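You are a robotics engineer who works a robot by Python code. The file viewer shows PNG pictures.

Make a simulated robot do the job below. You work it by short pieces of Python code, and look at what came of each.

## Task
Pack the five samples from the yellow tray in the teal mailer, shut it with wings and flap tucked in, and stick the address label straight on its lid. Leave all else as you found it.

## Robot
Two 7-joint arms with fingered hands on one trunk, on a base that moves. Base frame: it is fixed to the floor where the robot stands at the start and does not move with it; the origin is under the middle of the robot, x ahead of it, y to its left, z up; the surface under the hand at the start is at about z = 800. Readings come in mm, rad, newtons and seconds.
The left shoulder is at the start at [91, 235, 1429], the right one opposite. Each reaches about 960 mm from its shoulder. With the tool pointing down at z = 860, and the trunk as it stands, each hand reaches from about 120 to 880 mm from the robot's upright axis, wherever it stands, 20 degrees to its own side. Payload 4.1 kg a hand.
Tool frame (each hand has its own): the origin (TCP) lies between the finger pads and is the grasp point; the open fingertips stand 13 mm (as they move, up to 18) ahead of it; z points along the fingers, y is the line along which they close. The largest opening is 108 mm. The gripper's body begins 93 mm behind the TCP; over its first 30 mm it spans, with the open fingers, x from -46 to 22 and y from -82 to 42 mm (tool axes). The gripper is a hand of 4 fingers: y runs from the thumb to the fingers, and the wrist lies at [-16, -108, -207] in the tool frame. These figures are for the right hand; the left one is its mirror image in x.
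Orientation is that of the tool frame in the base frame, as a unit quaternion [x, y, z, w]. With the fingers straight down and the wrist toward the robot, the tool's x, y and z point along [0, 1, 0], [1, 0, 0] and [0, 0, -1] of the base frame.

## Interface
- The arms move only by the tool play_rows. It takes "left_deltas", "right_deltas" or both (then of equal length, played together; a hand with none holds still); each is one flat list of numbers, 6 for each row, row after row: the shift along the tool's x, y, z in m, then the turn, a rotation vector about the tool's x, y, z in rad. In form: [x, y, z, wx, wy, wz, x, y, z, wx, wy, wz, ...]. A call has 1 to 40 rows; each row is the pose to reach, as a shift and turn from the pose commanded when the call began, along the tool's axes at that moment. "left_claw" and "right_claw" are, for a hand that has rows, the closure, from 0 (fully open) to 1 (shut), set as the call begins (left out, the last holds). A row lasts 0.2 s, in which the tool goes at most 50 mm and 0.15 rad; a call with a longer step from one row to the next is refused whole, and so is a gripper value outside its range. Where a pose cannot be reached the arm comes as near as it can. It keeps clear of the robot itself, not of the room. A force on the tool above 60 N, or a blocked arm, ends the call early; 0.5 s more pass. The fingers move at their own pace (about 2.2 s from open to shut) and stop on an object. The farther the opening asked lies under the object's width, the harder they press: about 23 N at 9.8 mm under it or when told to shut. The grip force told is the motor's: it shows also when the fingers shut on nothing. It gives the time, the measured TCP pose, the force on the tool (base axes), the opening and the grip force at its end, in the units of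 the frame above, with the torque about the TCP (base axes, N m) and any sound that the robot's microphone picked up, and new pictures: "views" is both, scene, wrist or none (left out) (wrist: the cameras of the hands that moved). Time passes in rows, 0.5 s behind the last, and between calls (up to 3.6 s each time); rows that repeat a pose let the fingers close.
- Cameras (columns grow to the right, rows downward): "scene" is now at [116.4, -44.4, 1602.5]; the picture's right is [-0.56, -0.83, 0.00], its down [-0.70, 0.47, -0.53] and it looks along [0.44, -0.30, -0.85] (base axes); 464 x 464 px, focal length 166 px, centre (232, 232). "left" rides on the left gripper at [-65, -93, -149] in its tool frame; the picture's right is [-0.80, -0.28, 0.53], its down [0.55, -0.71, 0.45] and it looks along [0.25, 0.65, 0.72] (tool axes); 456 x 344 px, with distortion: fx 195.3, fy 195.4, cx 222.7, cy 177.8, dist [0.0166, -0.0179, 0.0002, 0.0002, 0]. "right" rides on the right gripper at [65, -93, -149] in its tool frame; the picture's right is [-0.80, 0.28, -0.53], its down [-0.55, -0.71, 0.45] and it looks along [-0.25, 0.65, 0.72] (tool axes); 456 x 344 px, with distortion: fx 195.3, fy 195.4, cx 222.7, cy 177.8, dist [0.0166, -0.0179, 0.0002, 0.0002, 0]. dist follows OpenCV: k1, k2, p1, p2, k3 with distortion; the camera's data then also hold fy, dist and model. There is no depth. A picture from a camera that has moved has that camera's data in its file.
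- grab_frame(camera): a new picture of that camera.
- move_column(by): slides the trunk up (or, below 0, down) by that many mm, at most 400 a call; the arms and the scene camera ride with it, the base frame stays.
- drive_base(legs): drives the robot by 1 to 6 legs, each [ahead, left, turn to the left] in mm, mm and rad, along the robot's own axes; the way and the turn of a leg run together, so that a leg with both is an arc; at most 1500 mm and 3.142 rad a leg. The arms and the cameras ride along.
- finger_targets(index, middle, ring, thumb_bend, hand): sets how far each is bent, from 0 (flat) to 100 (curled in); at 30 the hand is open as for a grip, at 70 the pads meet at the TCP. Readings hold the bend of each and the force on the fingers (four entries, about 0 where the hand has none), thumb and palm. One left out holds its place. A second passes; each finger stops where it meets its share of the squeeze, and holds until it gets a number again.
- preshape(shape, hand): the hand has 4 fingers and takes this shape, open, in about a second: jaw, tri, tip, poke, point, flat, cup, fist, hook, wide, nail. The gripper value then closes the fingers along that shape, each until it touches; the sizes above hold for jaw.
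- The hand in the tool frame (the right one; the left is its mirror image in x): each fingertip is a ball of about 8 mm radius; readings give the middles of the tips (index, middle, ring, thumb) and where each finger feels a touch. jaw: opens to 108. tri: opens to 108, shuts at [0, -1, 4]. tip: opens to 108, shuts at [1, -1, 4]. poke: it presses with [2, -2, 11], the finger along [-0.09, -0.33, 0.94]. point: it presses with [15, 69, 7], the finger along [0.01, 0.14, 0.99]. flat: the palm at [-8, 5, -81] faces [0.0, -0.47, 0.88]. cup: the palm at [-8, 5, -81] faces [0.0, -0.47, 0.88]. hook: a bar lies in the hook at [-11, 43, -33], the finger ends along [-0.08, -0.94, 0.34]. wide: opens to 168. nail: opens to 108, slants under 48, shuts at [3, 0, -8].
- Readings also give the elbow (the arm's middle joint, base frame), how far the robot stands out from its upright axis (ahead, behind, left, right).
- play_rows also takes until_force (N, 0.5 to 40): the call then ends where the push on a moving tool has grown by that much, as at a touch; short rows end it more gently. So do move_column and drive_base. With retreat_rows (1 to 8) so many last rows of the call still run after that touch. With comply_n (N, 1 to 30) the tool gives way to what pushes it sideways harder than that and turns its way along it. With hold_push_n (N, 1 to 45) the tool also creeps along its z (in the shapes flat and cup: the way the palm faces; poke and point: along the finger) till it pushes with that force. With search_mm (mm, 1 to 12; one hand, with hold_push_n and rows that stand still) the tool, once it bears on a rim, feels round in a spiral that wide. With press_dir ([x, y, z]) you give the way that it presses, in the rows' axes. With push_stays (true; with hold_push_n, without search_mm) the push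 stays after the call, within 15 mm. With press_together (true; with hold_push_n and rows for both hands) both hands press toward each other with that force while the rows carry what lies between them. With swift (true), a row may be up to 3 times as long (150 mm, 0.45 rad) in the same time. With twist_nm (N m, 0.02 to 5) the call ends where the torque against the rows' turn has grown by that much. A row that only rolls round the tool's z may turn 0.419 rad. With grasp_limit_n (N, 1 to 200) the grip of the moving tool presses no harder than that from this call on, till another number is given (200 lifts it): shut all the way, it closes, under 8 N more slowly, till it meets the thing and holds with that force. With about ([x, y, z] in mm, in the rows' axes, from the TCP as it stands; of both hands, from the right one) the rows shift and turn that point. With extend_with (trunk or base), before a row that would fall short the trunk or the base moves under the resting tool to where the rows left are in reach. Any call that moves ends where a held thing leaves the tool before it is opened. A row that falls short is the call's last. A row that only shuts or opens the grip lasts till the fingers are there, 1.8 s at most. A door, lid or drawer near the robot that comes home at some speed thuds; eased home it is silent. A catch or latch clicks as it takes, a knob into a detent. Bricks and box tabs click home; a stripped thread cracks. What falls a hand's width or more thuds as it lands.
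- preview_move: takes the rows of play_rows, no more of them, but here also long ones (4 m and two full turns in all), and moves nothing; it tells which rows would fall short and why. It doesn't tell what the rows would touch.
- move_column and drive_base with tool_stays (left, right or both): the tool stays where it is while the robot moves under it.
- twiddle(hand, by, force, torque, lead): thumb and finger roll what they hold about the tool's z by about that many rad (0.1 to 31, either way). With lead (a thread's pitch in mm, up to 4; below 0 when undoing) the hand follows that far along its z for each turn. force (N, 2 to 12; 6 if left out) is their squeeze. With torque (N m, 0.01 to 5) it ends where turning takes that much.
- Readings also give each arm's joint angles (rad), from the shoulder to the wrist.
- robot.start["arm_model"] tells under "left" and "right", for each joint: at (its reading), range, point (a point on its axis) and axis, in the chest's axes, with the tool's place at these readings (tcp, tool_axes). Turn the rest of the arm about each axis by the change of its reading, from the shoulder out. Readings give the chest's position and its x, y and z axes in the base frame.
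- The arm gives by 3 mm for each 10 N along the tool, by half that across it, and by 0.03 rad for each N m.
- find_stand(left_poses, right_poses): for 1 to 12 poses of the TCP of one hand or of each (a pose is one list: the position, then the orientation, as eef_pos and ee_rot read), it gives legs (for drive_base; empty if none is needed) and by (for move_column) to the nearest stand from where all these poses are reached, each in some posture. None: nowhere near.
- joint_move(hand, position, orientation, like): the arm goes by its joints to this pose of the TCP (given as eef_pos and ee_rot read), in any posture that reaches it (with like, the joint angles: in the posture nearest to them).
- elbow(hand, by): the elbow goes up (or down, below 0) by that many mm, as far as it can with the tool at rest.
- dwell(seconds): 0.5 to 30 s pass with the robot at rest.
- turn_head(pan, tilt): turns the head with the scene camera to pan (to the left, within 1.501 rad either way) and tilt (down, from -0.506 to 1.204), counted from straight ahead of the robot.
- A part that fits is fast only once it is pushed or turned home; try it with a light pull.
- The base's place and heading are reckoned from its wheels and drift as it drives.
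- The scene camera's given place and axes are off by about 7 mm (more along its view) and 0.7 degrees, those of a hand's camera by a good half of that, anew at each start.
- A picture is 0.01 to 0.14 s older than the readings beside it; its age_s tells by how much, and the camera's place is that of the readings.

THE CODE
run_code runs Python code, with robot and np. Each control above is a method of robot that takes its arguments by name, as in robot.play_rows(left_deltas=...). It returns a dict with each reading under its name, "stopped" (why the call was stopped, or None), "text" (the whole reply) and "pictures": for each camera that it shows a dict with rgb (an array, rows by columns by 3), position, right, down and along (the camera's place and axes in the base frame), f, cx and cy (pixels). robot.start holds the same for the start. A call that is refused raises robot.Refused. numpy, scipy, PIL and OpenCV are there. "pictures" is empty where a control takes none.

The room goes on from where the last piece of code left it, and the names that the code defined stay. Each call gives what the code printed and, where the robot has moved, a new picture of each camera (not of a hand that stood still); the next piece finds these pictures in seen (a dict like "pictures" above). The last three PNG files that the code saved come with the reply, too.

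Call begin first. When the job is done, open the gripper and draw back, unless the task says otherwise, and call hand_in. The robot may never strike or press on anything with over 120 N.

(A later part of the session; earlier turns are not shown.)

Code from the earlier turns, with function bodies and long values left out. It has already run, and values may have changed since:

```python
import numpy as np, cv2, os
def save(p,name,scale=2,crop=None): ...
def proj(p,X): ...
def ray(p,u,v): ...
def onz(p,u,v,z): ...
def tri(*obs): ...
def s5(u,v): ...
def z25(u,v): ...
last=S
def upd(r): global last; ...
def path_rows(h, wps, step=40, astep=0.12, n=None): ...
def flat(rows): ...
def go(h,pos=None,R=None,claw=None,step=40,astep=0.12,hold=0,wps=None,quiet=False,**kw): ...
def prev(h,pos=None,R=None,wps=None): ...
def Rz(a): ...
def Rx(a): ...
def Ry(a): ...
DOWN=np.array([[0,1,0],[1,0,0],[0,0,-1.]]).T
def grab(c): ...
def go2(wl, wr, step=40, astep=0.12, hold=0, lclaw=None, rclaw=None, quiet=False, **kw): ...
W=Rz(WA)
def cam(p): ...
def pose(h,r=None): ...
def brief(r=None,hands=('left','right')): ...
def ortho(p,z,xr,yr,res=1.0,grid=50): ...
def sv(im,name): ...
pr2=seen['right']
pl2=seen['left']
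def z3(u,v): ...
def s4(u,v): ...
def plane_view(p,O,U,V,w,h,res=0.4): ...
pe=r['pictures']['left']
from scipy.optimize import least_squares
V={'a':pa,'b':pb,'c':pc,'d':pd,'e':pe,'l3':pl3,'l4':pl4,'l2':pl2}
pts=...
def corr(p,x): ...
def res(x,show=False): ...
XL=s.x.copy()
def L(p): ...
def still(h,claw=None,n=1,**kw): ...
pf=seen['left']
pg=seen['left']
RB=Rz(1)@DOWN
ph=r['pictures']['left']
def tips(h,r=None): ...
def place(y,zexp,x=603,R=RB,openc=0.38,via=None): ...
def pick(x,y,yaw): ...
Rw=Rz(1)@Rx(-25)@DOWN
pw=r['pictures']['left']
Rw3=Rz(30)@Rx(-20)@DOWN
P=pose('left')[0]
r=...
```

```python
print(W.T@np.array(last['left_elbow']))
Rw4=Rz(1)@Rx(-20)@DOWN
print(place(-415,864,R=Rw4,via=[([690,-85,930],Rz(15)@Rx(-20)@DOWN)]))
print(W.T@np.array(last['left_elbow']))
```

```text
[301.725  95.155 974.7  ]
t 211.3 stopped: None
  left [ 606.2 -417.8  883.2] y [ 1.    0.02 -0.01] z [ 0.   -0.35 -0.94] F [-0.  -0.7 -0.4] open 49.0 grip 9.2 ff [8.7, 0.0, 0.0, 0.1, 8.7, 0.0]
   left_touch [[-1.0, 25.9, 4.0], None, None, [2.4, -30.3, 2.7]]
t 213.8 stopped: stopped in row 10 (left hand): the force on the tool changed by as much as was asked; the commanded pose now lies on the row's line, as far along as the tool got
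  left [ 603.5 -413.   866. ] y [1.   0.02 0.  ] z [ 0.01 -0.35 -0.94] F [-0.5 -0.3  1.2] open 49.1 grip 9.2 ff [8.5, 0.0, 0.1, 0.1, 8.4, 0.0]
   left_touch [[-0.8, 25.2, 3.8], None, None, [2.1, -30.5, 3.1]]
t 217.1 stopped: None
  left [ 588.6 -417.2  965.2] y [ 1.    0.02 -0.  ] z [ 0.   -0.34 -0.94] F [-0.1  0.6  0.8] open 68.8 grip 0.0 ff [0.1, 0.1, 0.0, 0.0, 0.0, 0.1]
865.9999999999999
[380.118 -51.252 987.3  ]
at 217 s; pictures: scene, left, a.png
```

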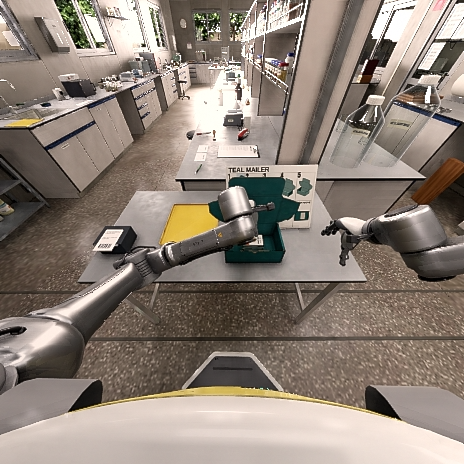

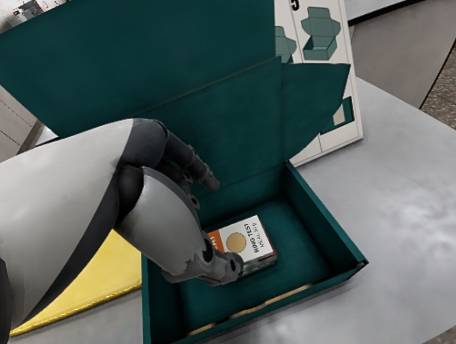

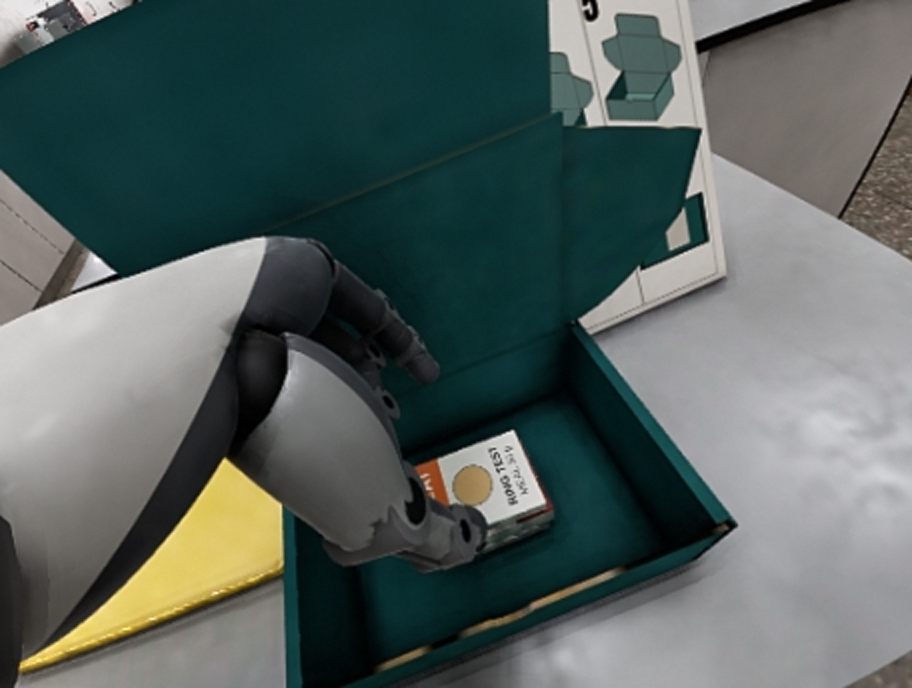

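```python
r=go('left',wps=[([520,-400,1000],Rz(-5)@Rx(-10)@DOWN),([500,-300,1030],Rz(-15)@DOWN)],step=30,views='wrist')
pi_=r['pictures']['left']
def z2(u,v): return ((u+.5)/2-.5,(v+.5)/2-.5)
V.update(f=pf,g=pg,h=ph,w=pw)
pts.pop('notch',None)
pts['wheat']+=[('f',1024,504),('g',719*1.2,221*1.2),('w',469*1.5,454*1.5)]
pts['barley']+=[('f',787,722),('g',550*1.2,541*1.2)]
pts['soya']+=[('f',672,601)]
pts['rice']+=[('f',887,420),('g',569*1.2,229*1.2)]
pts['FRtop']+=[('h',1111*1.2,597*1.2)]
pts['cardBR']+=[('h',1052*1.2,108*1.2)]
zk=dict(wheat=815,barley=815,soya=815,maize=815,rice=815,FLbot=800,FRbot=800,BLbot=800,tableBL=800)
def res(x,show=False):
    C={k:corr(v,x) for k,v in V.items()}; out=[]
    for n,o in pts.items():
        X,e=tri(*[(C[k],*z3(u,v)) for k,u,v in o])
        ee=np.concatenate([proj(C[k],X)[0]-z3(u,v) for k,u,v in o])
        out.append(ee)
        if n in zk: out.append([(X[2]-zk[n])*(0.6 if zk[n]==815 else 0.2)])
        if show: print(n,X.round(1),np.abs(ee).max().round(1))
    return np.r_[np.concatenate(out),x[:3]/0.007*0.4,x[3:]/4*0.4]
s=least_squares(res,XL,loss='soft_l1',f_scale=0.7,x_scale=[.005]*3+[3]*3)
print(s.x,np.std(res(s.x,True)))
XL=s.x.copy()
print('tips px corr',(proj(L(pw),np.array([[767.675,-206.021,844.801],[647.373,-201.248,842.25]]))+.5)*2-.5)
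save(pi_,'a.png',3)
```

```text
t 219.0 stopped: None
  left [ 499.1 -297.5 1029. ] y [ 0.97 -0.26  0.  ] z [ 0. -0. -1.] F [ 0.6 -0.5  0.7] open 69.4 grip 0.0 ff [0.0, 0.0, 0.0, 0.0, 0.0, 0.0]
FLbot [ 519.6 -300.1  800.5] 1.0
FRtop [ 523.5 -536.8  888.3] 2.2
FRbot [ 523.3 -535.5  805.4] 0.3
FLtop [ 518.9 -298.9  888.8] 1.2
BLtop [ 670.4 -295.5  889.7] 1.4
BRtop [ 677.5 -531.6  889. ] 0.4
BLbot [ 676.3 -297.1  797.3] 0.8
RwingTip [ 674.8 -596.9 1003.6] 0.2
RflapRoot [ 678.  -520.7 1037.7] 1.0
LflapRoot [ 672.8 -310.4 1037.9] 1.5
LwingTip [ 668.7 -227.4 1003.2] 0.2
wheat [ 708.  -217.1  814.6] 1.2
barley [672.7 -70.5 815.8] 0.6
soya [771.9 -36.8 813.9] 0.8
maize [854.9 -40.1 813.2] 0.6
rice [ 794.2 -197.   815.9] 0.8
cardTL [ 859.9 -293.4 1061.6] 1.0
cardBR [ 728.6 -718.6  805. ] 0.6
tableBL [1044.7  300.7  799.8] 1.3
[-0.011 -0.     0.007  4.563 -0.588  7.027] 0.5284367296928353
tips px corr [[414.02  341.58 ]
 [474.584 577.409]]
at 219 s; pictures: scene, left, a.png
```

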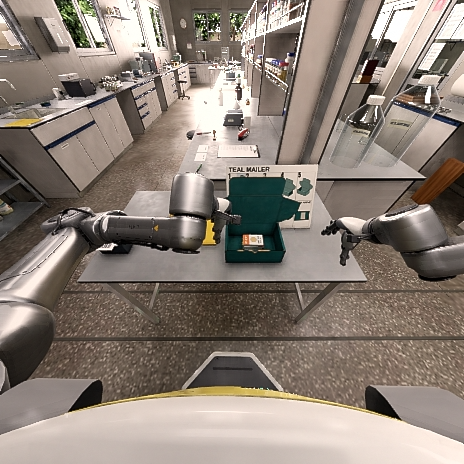

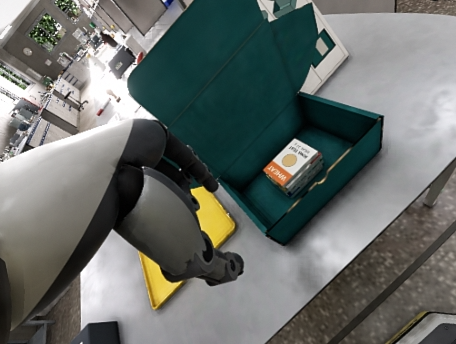

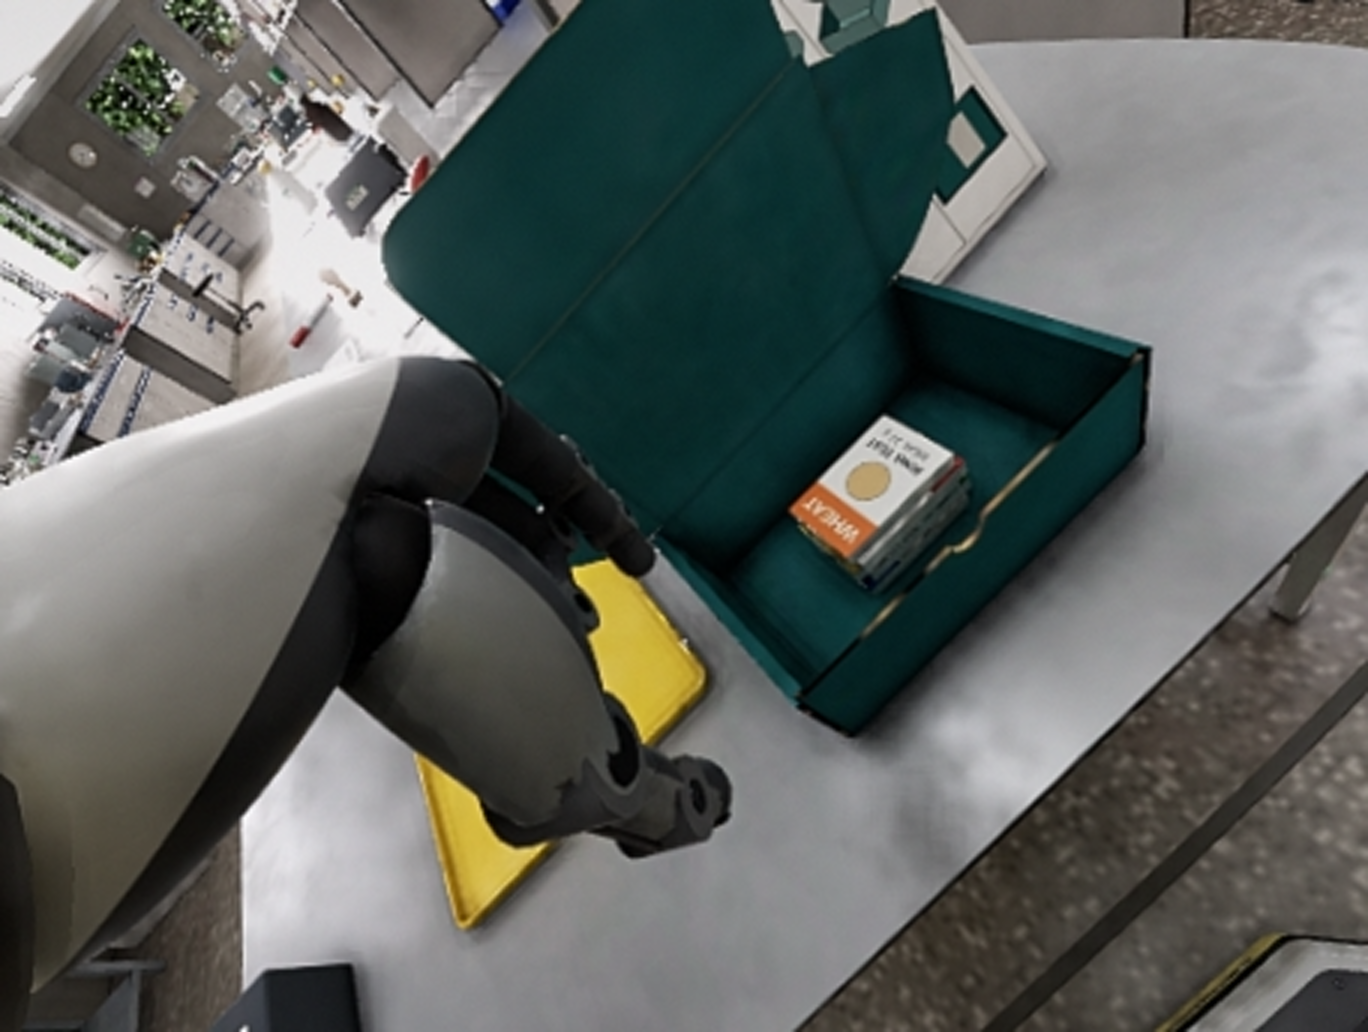

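```python
H0=np.array([674.5,-415.3,888.]); Y0=1.3
Rb=Rz(Y0)
def gridded(im,w,h,res,x0,y0,sx,sy,g=20):
    ov=im.copy()
    for a in np.arange(0,w,g): cv2.line(ov,(int(a/res),0),(int(a/res),im.shape[0]),(255,0,255),1)
    for b in np.arange(0,h,g): cv2.line(ov,(0,int(b/res)),(im.shape[1],int(b/res)),(255,0,255),1)
    im=cv2.addWeighted(im,0.75,ov,0.25,0)
    for a in np.arange(0,w,g): cv2.putText(im,str(int(x0+sx*a)),(int(a/res)+1,10),0,0.35,(255,255,0),1)
    for b in np.arange(0,h,g): cv2.putText(im,str(int(y0+sy*b)),(1,int(b/res)-1),0,0.35,(255,255,0),1)
    return im
def gam(im,g=0.6): return (255*(im/255.)**g).astype(np.uint8)
for p,n in ((pe,'a.png'),(pl2,'b.png')):
    im=plane_view(L(p),H0+Rb@[0,200,260],Rb@[0,-1,0],[0,0,-1],400,300,0.35)
    sv(gridded(gam(im),400,300,0.35,200,260,-1,-1),n)
sv(gam(ortho(L(pi_),888,(490,710),(-560,-270),0.28,10)),'c.png')
```

```text
at 219 s; pictures: a.png, b.png, c.png
```

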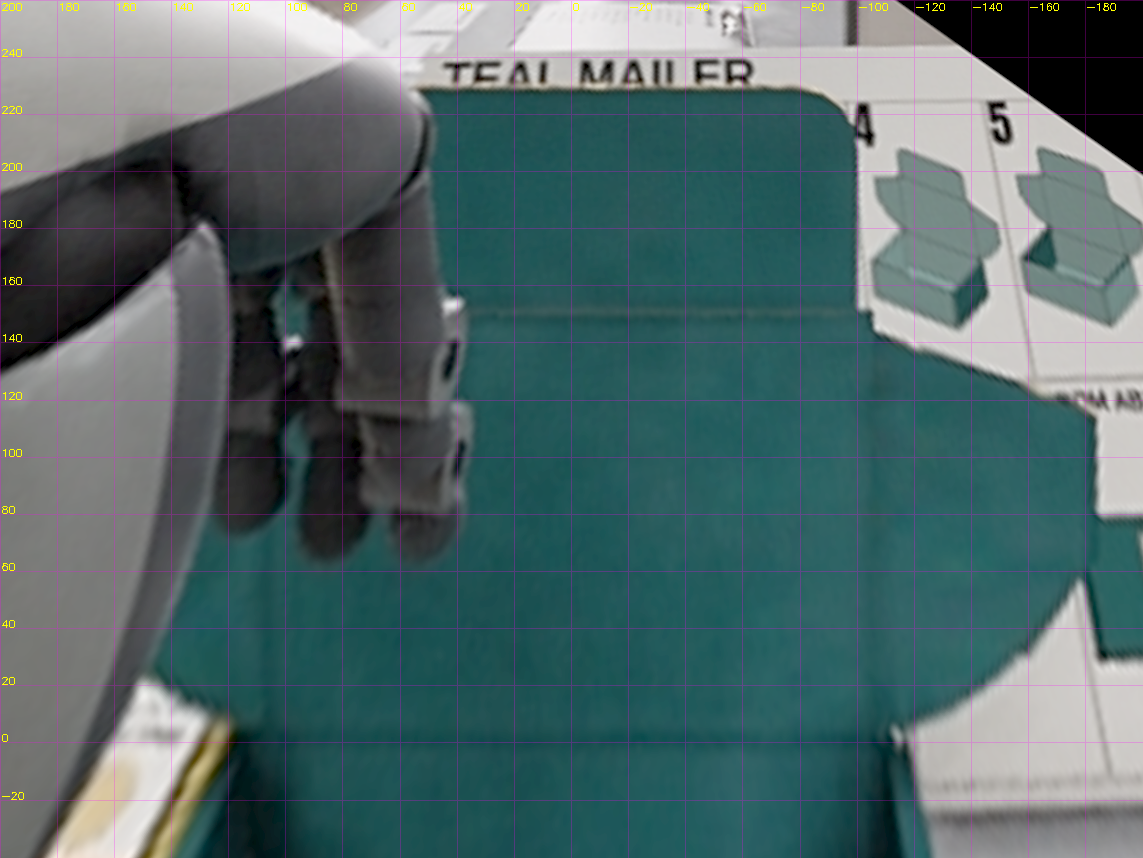

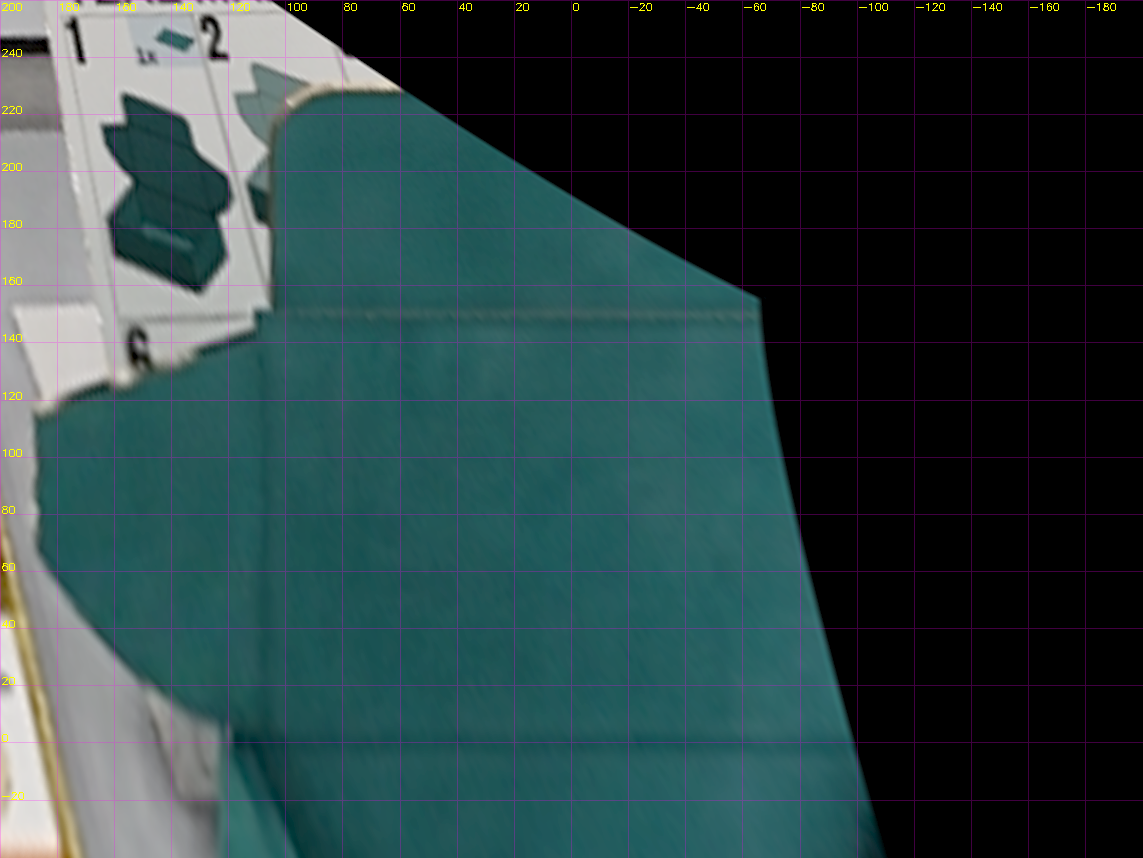

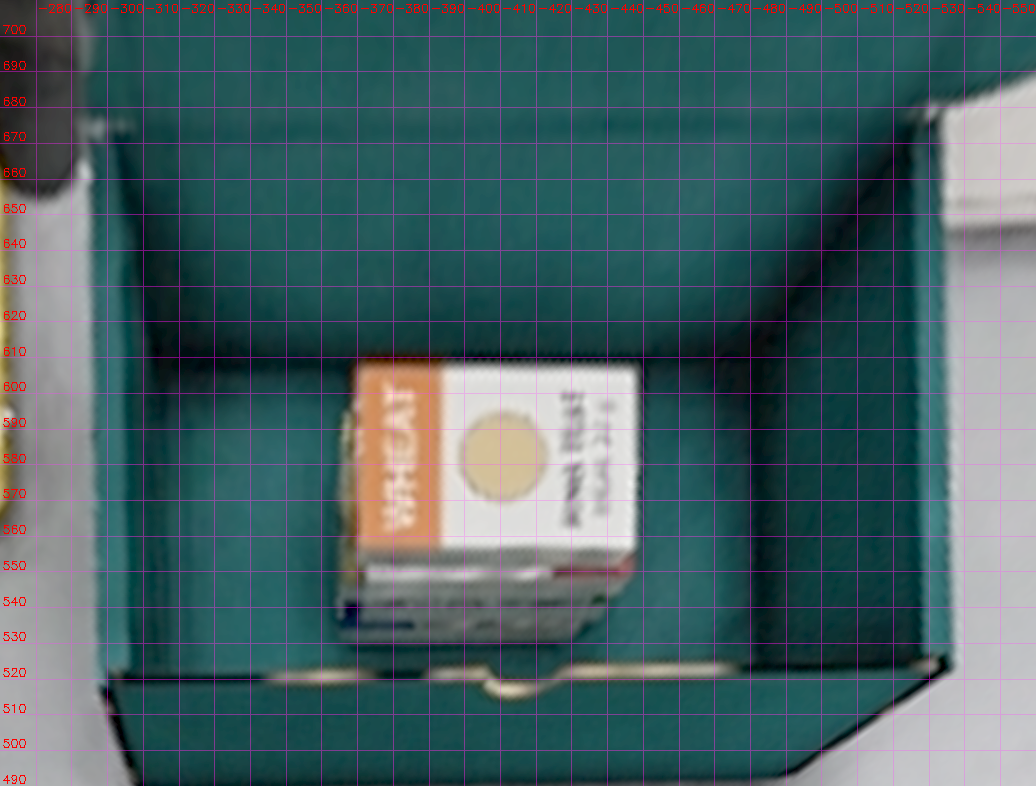

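```python
B=dict(x=674.5,y=-414.7,yaw=1.0,lid=90.,wl=0.,wr=0.,fl=0.)
WING=np.array([(0,3),(12,7),(35,19),(55,37),(78,68),(78,115),(0,144)],float)
def bframe(b): return np.array([b['x'],b['y'],888.]),Rz(b['yaw'])
def lidaxes(b):
    a=np.radians(b['lid']); er=np.array([-np.cos(a),0,np.sin(a)]); en=np.array([-np.sin(a),0,-np.cos(a)]) # along lid, inner normal
    return er,en
def toW(b,X):
    O,R=bframe(b); return O+np.array(X,float)@R.T
def lidpt(b,r,y=0,n=0):
    er,en=lidaxes(b); return toW(b,er*r+np.array([0,y,0])+en*n)
def wingpt(b,s,d,r,out=0,ang=None):
    er,en=lidaxes(b); t=np.radians(b['wl' if s>0 else 'wr'] if ang is None else ang); ey=np.array([0,s,0.])
    ed=ey*np.cos(t)+en*np.sin(t); eo=-en*np.cos(t)+ey*np.sin(t)
    return toW(b,er*r+ey*107+ed*d+eo*out)
def flappt(b,d,y=0,out=0,ang=None):
    er,en=lidaxes(b); t=np.radians(b['fl'] if ang is None else ang)
    ed=er*np.cos(t)+en*np.sin(t); eo=-en*np.cos(t)+er*np.sin(t)
    return toW(b,er*150+np.array([0,y,0])+ed*d+eo*out)
def model(b):
    P=[]
    P.append(toW(b,[[1,119,0],[-154,119,0],[-154,-119,0],[1,-119,0]]))
    P.append(toW(b,[[1,119,-88],[-154,119,-88],[-154,-119,-88],[1,-119,-88]]))
    P.append(np.array([lidpt(b,0,107),lidpt(b,150,107),lidpt(b,150,-107),lidpt(b,0,-107)]))
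    for s in(1,-1): P.append(np.array([wingpt(b,s,d,r) for d,r in WING]))
    P.append(np.array([flappt(b,d,y) for d,y in[(0,102),(59,102),(73,96),(79,82),(79,-82),(73,-96),(59,-102),(0,-102)]]))
    return P
def overlay(p,name,b=None,scale=3,crop=None,g=0.7,extra=None):
    b=b or B
    im=p['rgb']; x0=y0=0
    if crop: im=im[crop[1]:crop[3],crop[0]:crop[2]]; x0,y0=crop[:2]
    im=gam(cv2.resize(np.ascontiguousarray(im),None,fx=scale,fy=scale,interpolation=cv2.INTER_CUBIC),g)
    cols=[(255,255,0),(255,160,0),(255,0,255),(255,60,60),(255,60,60),(120,160,255)]
    for poly,c in zip(model(b),cols):
        Q=np.concatenate([np.linspace(poly[i],poly[(i+1)%len(poly)],max(2,int(np.linalg.norm(poly[i]-poly[(i+1)%len(poly)])/4))) for i in range(len(poly))])
        uv=(proj(p,Q)-[x0,y0]+.5)*scale-.5
        for u,v in uv:
            if 0<=u<im.shape[1] and 0<=v<im.shape[0]: cv2.circle(im,(int(round(u)),int(round(v))),1,c,-1)
    if extra is not None:
        for u,v in (proj(p,extra)-[x0,y0]+.5)*scale-.5: cv2.circle(im,(int(u),int(v)),4,(0,255,0),1)
    sv(im,name)
r=upd(robot.preshape(shape='point',hand='left')); r=upd(robot.preshape(shape='point',hand='right'))
print(r['left_fingertips'],r['left_bend'],r['right_fingertips'])
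RL=Rx(-55)@DOWN
r=go2([([520,-200,1040],Rx(-25)@DOWN),([560,-190,1010],RL)],[([480,-640,1040],Rz(10)@DOWN),([490,-600,1080],Rz(20)@DOWN)],step=30,views='both')
print(W.T@np.array(r['left_elbow']),r['left_joint angles'],W.T@np.array(r['right_elbow']),r['right_joint angles'])
overlay(L(r['pictures']['left']),'a.png',scale=2.5); overlay(r['pictures']['right'],'b.png',scale=2.5,extra=tips('right')); overlay(r['pictures']['scene'],'c.png',scale=4,crop=(100,130,380,310))
```

```text
[[-14.7, 67.6, 1.1], [10.9, -8.1, -60.6], [26.3, -10.2, -68.0], [-11.5, 34.1, -28.8]] [27.0, 99.0, 100.0, 98.0] [[15.3, 68.5, -0.9], [-11.1, -7.2, -55.3], [-26.9, -11.0, -64.3], [11.7, 37.3, -30.7]]
t 225.2 stopped: None
  left [ 561.1 -189.2 1011. ] y [ 1. -0.  0.] z [-0.   -0.82 -0.57] F [ 0.2 -0.1 -0.3] open 103.8 grip 0.1 ff [0.1, 0.0, 0.0, 0.1, 0.0, 0.1]
  right [ 489.6 -597.6 1081. ] y [ 0.94  0.34 -0.01] z [-0.   -0.01 -1.  ] F [ 0.3 -1.   0.4] open 103.7 grip 0.1 ff [0.1, 0.0, 0.1, 0.0, 0.1, 0.0]
[198.339  86.047 908.3  ] [0.251, 0.513, -0.119, 2.318, 0.922, -1.26, 1.068] [ 173.693 -806.771 1501.8  ] [-0.394, 2.492, 0.087, 2.457, 0.651, -0.286, 1.667]
at 225 s; pictures: scene, right, left, a.png, b.png, c.png
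```

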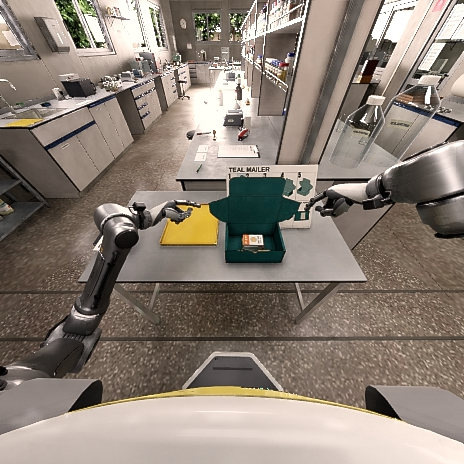

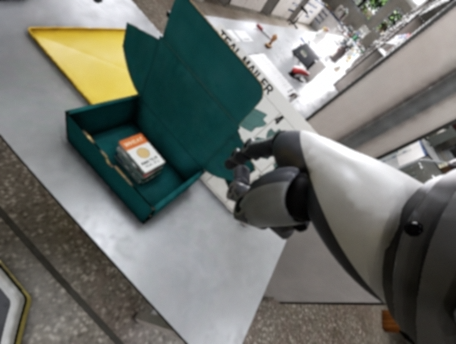

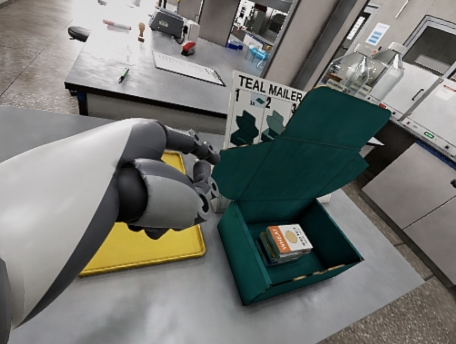

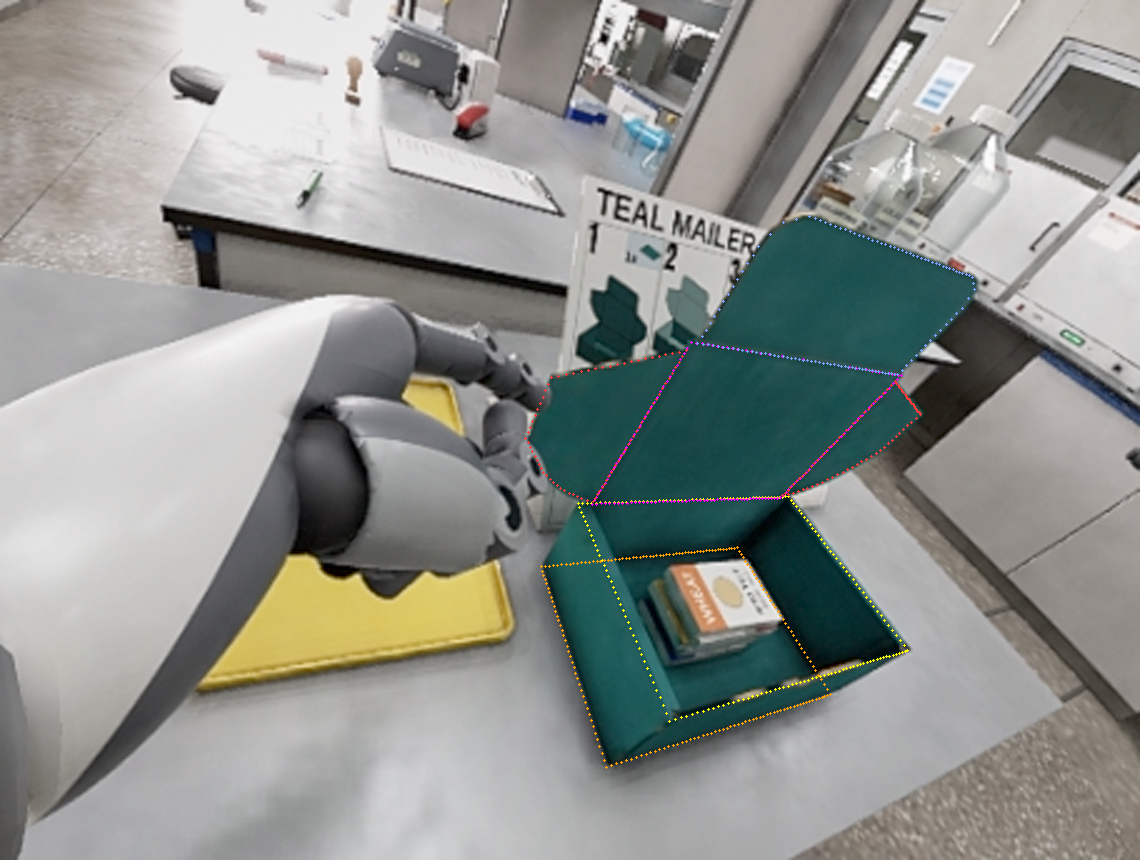

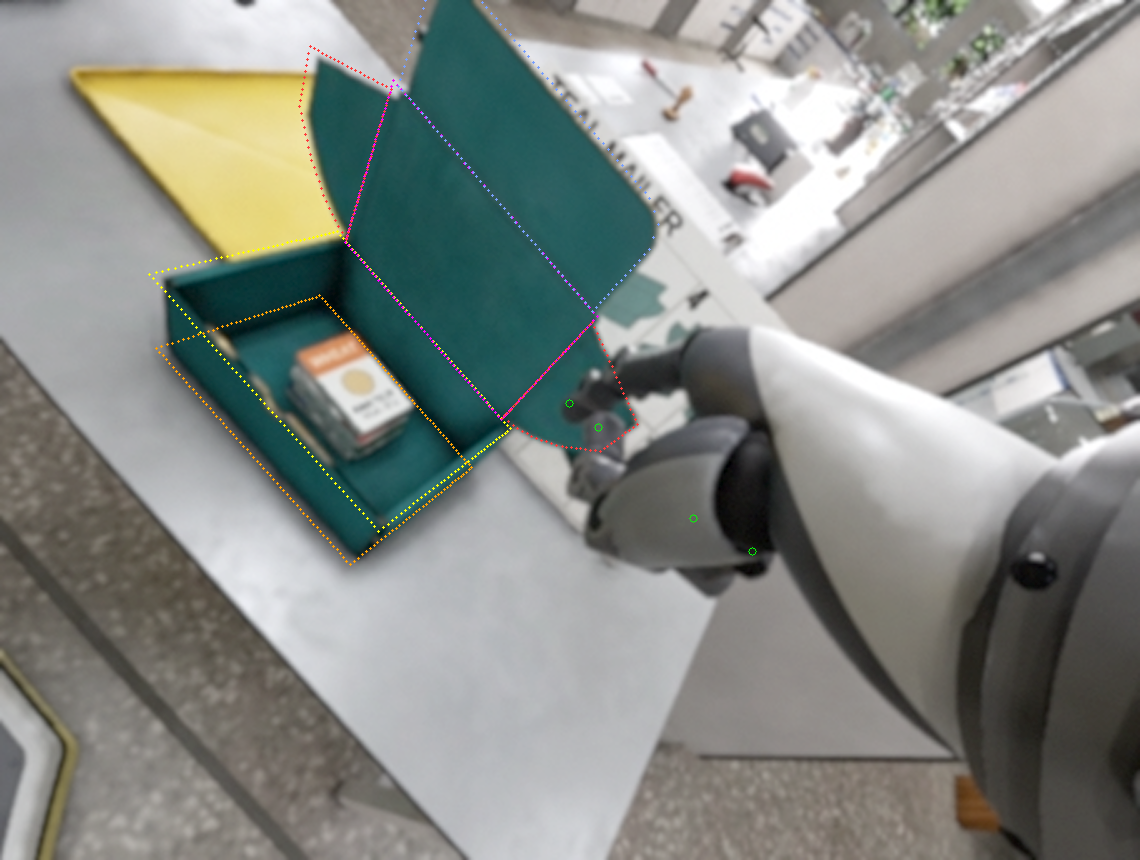

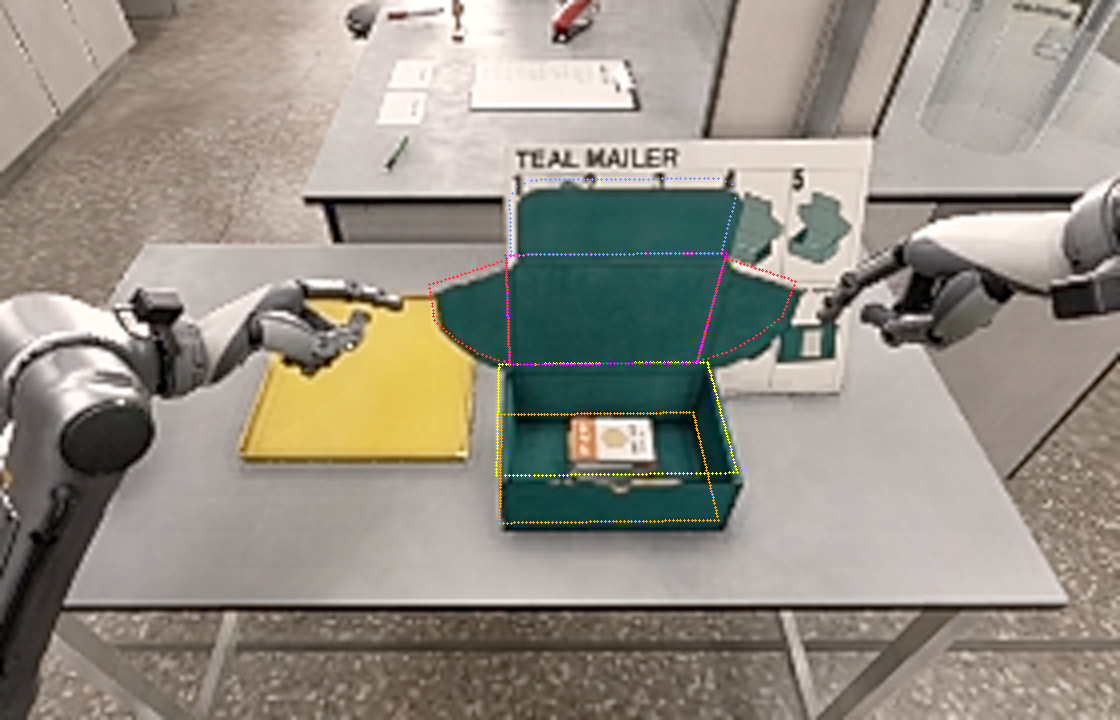

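```python
pr=r['pictures']['right']; ps=r['pictures']['scene']
M=model(B)
obsR=[(pr,M[0][1],z25(166,282)),(pr,M[1][1],z25(166,345)),(pr,M[1][2],z25(358,560)),(pr,M[3][5],z25(318,56)),(pr,M[2][1],z25(400,92)),(pr,M[2][2],z25(597,319)),(pr,M[0][3],z25(512,427)),(pr,M[0][0],z25(345,238)),(pr,tips('right')[0],z25(576,405))]
obsR+=[(pr2,M[1][2],(101,221)),(pr2,M[4][5],(186,149)),(pr2,M[3][5],(7,30))][:0]
def fitcam(obs,sr,st):
    def f(x): return np.r_[np.concatenate([proj(corr(p,x),X)[0]-uv for p,X,uv in obs]),x[:3]/sr*0.7,x[3:]/st*0.7]
    s=least_squares(f,np.zeros(6),loss='soft_l1',x_scale=[.005]*3+[3]*3); print(s.x,f(s.x).round(1)); return s.x
XR=fitcam(obsR,0.008,5)
def s4b(u,v): return (100+(u+.5)/4-.5,130+(v+.5)/4-.5)
obsS=[(ps,M[1][1],s4b(503,529)),(ps,M[1][2],s4b(724,528)),(ps,M[0][2],s4b(743,482)),(ps,M[3][5],s4b(436,294)),(ps,M[4][5],s4b(797,292)),(ps,M[2][1],s4b(514,265)),(ps,M[2][2],s4b(727,264)),(ps,np.array([859.9,-293.4,1061.6]),s4b(505,144)),(ps,np.array([728.6,-718.6,802]),s4b(839,393)),(ps,np.array([1044.7,300.7,800]),s4b(146,244))]
XS=fitcam(obsS,0.012,7)
def Rr_(p): return corr(p,XR)
def Sc(p): return corr(p,XS)
r=upd(robot.move_column(by=90,tool_stays='both'))
r=upd(robot.finger_targets(thumb_bend=30,hand='left')); r=upd(robot.finger_targets(thumb_bend=30,hand='right'))
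print(r['left_fingertips'],r['left_bend'],r['right_fingertips']); brief()
print(W.T@np.array(r['left_elbow']),r['left_joint angles'],W.T@np.array(r['right_elbow']),r['right_joint angles'])
def look(b=None,cams=('left','right','scene'),**kw):
    out={}
    for c,n in zip(cams,('a.png','b.png','c.png')):
        p={'left':L,'right':Rr_,'scene':Sc}[c](grab(c)); out[c]=p
        if c=='scene':
            u,v=proj(p,[600,-415,930])[0].astype(int); overlay(p,n,b,scale=6,crop=(max(0,u-85),max(0,v-60),u+85,v+55),**kw)
        else: overlay(p,n,b,scale=2.5,**kw)
    return out
K=look()
```

```text
[ -0.003   0.004   0.002  -3.569  -0.259 -12.276] [-0.8 -1.3  0.9  2.1  0.   0.1  0.1  0.5  0.3 -0.3  0.5  0.3  0.4  0.4
 -0.5 -0.8 -0.7 -0.2 -0.2  0.4  0.2 -0.5 -0.  -1.7]
[ 0.007 -0.007 -0.007 -1.2   -3.817 -3.008] [ 0.3  0.3 -0.4  0.3 -0.3  0.  -0.  -0.3  0.9 -0.2 -0.4 -0.2  1.2 -0.2
 -0.3  0.8 -0.9 -0.5  0.1  0.1  0.4 -0.4 -0.4 -0.1 -0.4 -0.3]
[[-14.7, 67.6, 1.1], [11.2, -8.0, -62.4], [26.3, -10.2, -68.0], [5.8, -51.8, 4.8]] [28.0, 100.0, 100.0, 34.0] [[15.3, 68.3, 0.2], [-11.1, -7.1, -62.1], [-26.9, -11.2, -68.4], [-6.2, -51.9, 4.5]]
t 229.8 stopped: None
  left [ 561.4 -190.3 1008.8] y [ 1. -0.  0.] z [-0.   -0.82 -0.57] F [-0.3  0.3 -0.3] open 106.7 grip 0.0 ff [0.1, 0.0, 0.0, 0.0, 0.1, 0.0]
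  right [ 491.6 -600.3 1081. ] y [ 0.94  0.34 -0.01] z [-0.   -0.01 -1.  ] F [-0.3 -0.5  0.2] open 106.6 grip 0.1 ff [0.0, 0.0, 0.0, 0.0, 0.1, 0.1]
[150.586  66.472 976.6  ] [0.124, 0.452, -0.173, 2.194, 0.885, -1.103, 0.874] [ 230.822 -850.913 1512.2  ] [-0.922, 2.395, 0.4, 2.384, 0.307, -0.461, 1.815]
at 230 s; pictures: scene, right, a.png, b.png, c.png
```

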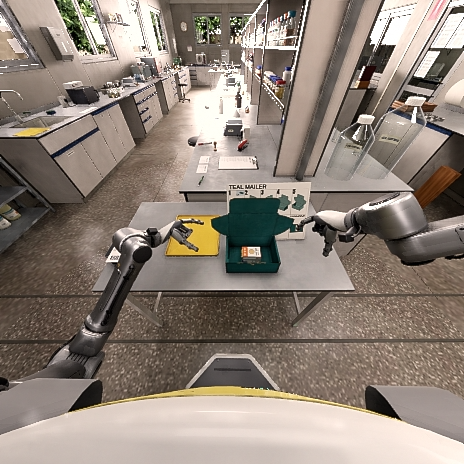

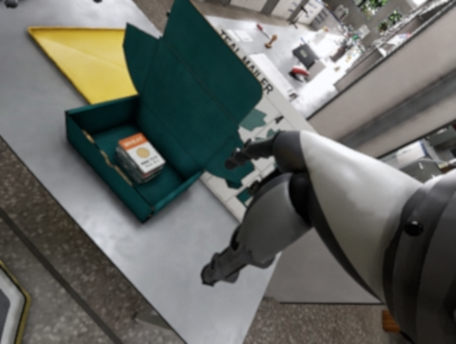

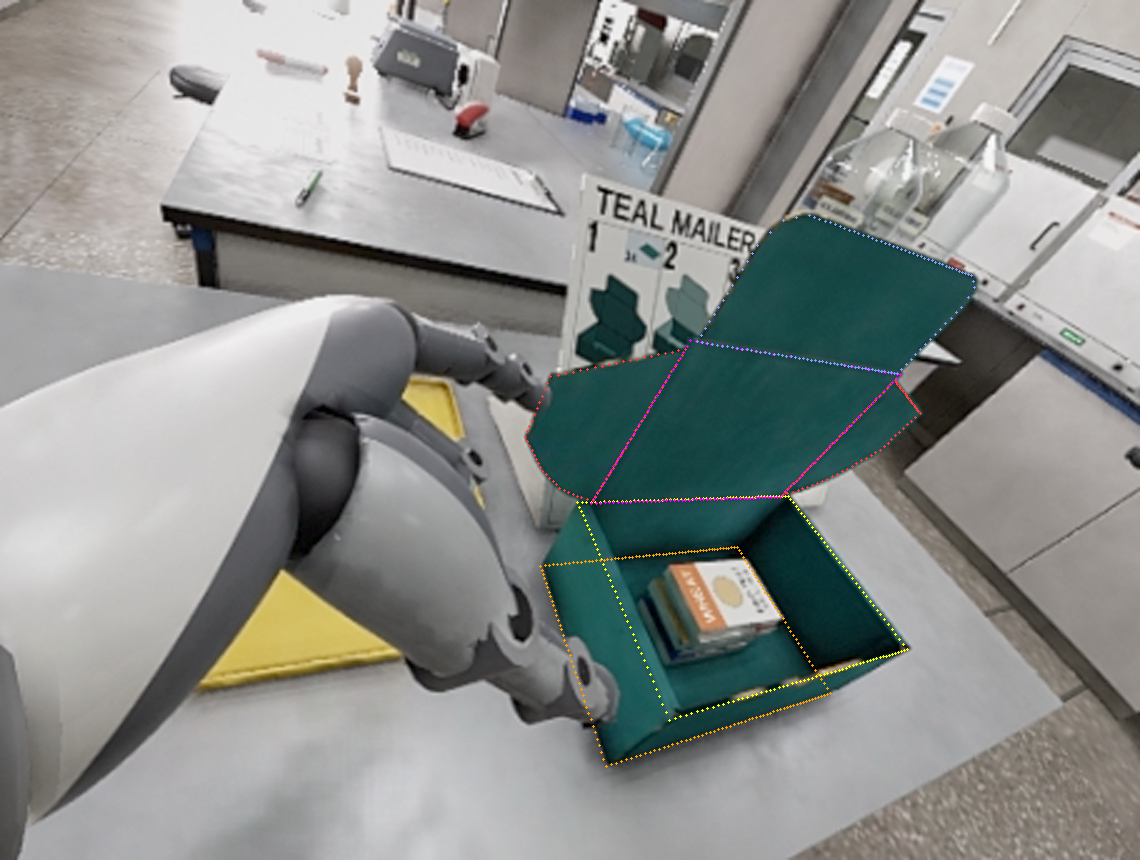

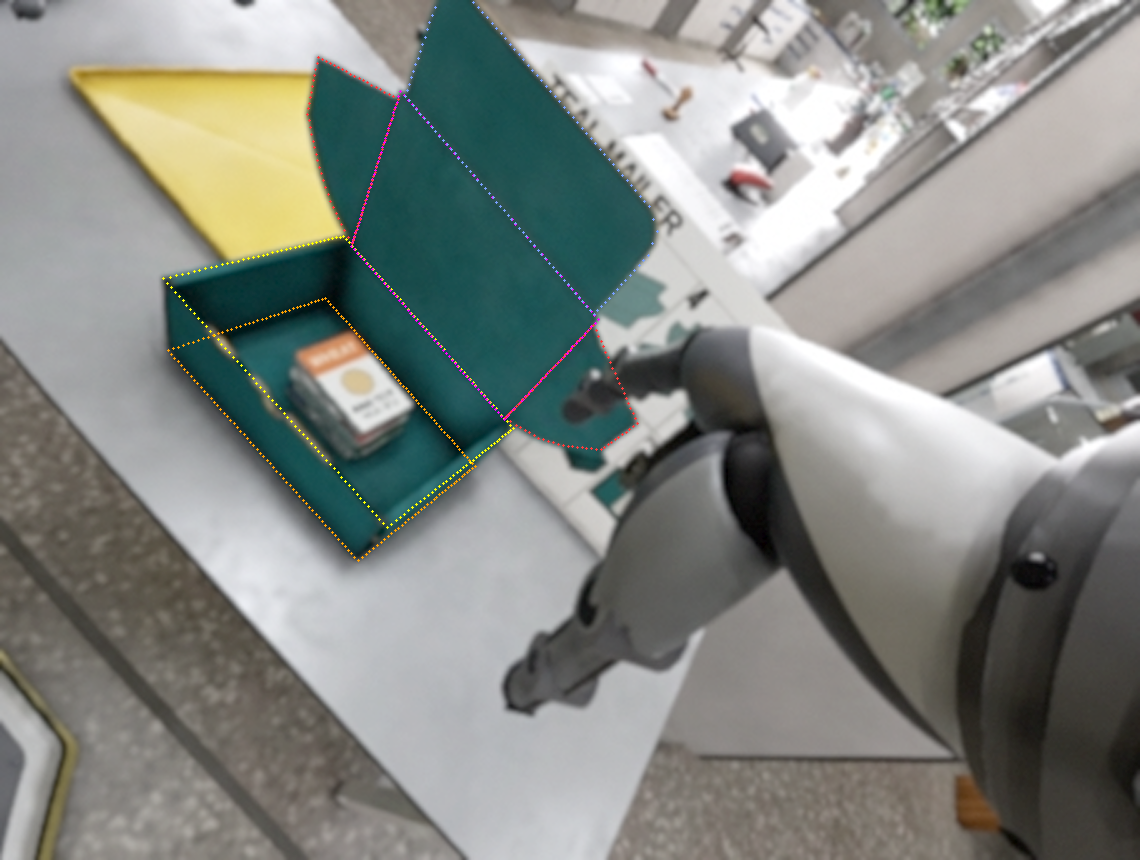

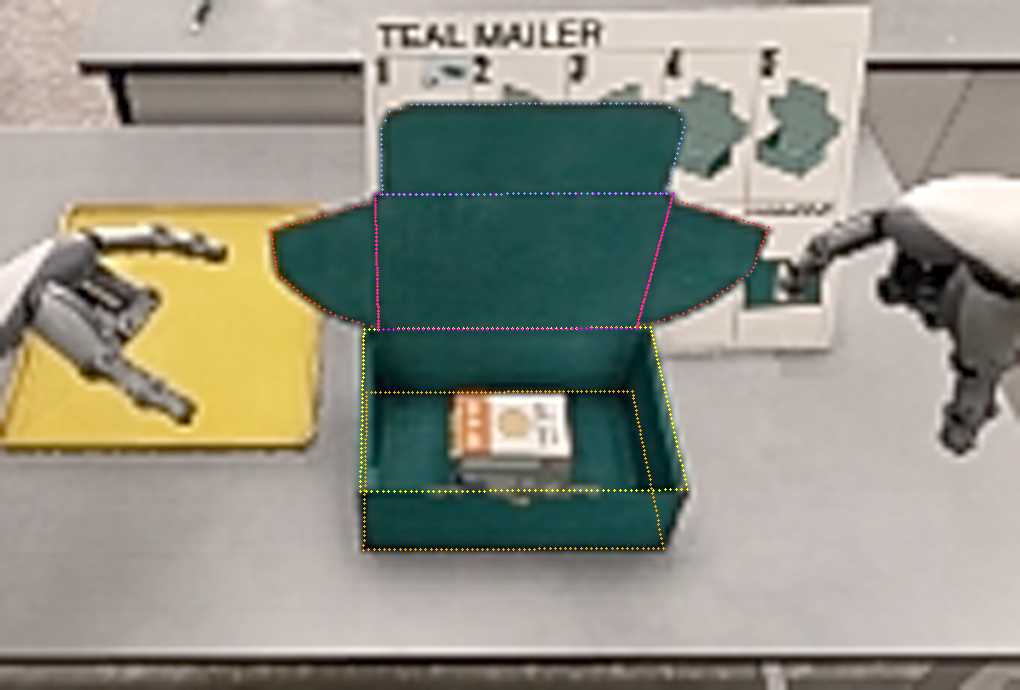

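```python
TIP={'left':np.array([-14.7,67.6,1.1]),'right':np.array([15.3,68.3,0.2])}
def at(h,X,R,tip=None): return (np.array(X,float)-R@(TIP[h] if tip is None else np.array(tip,float)),R)
RL=Rz(-3)@Rx(-58)@DOWN
w0=wingpt(B,1,62,70,22,0)
r=go('left',wps=[at('left',w0+[0,55,15],RL),at('left',w0,RL)],step=20,hold=1)
print(tips('left')[0],w0)
r=go('left',wps=[at('left',wingpt(B,1,62,70,10,a),RL) for a in (0,8,16,24,32,40,45)],step=8)
K=look(dict(B,wl=45))
```

```text
t 232.8 stopped: None
  left [ 625.6 -233.7  946.5] y [ 1.   -0.05 -0.01] z [-0.05 -0.85 -0.53] F [-0.4  0.2  0.4] open 116.3 grip 0.0 ff [0.0, 0.1, 0.1, 0.0, 0.1, 0.0]
[ 692.665 -246.042  957.925] [ 693.547 -245.342  958.   ]
t 235.9 stopped: None
  left [ 570.1 -245.   946.9] y [ 1.   -0.05 -0.  ] z [-0.04 -0.85 -0.53] F [1.2 0.4 0.6] open 116.9 grip 0.7 ff [0.5, 0.1, 0.0, 0.1, 0.1, 0.0]
   left_touch [[-14.8, 62.0, 0.6], None, None, None]
at 236 s; pictures: scene, right, left, a.png, b.png, c.png
```

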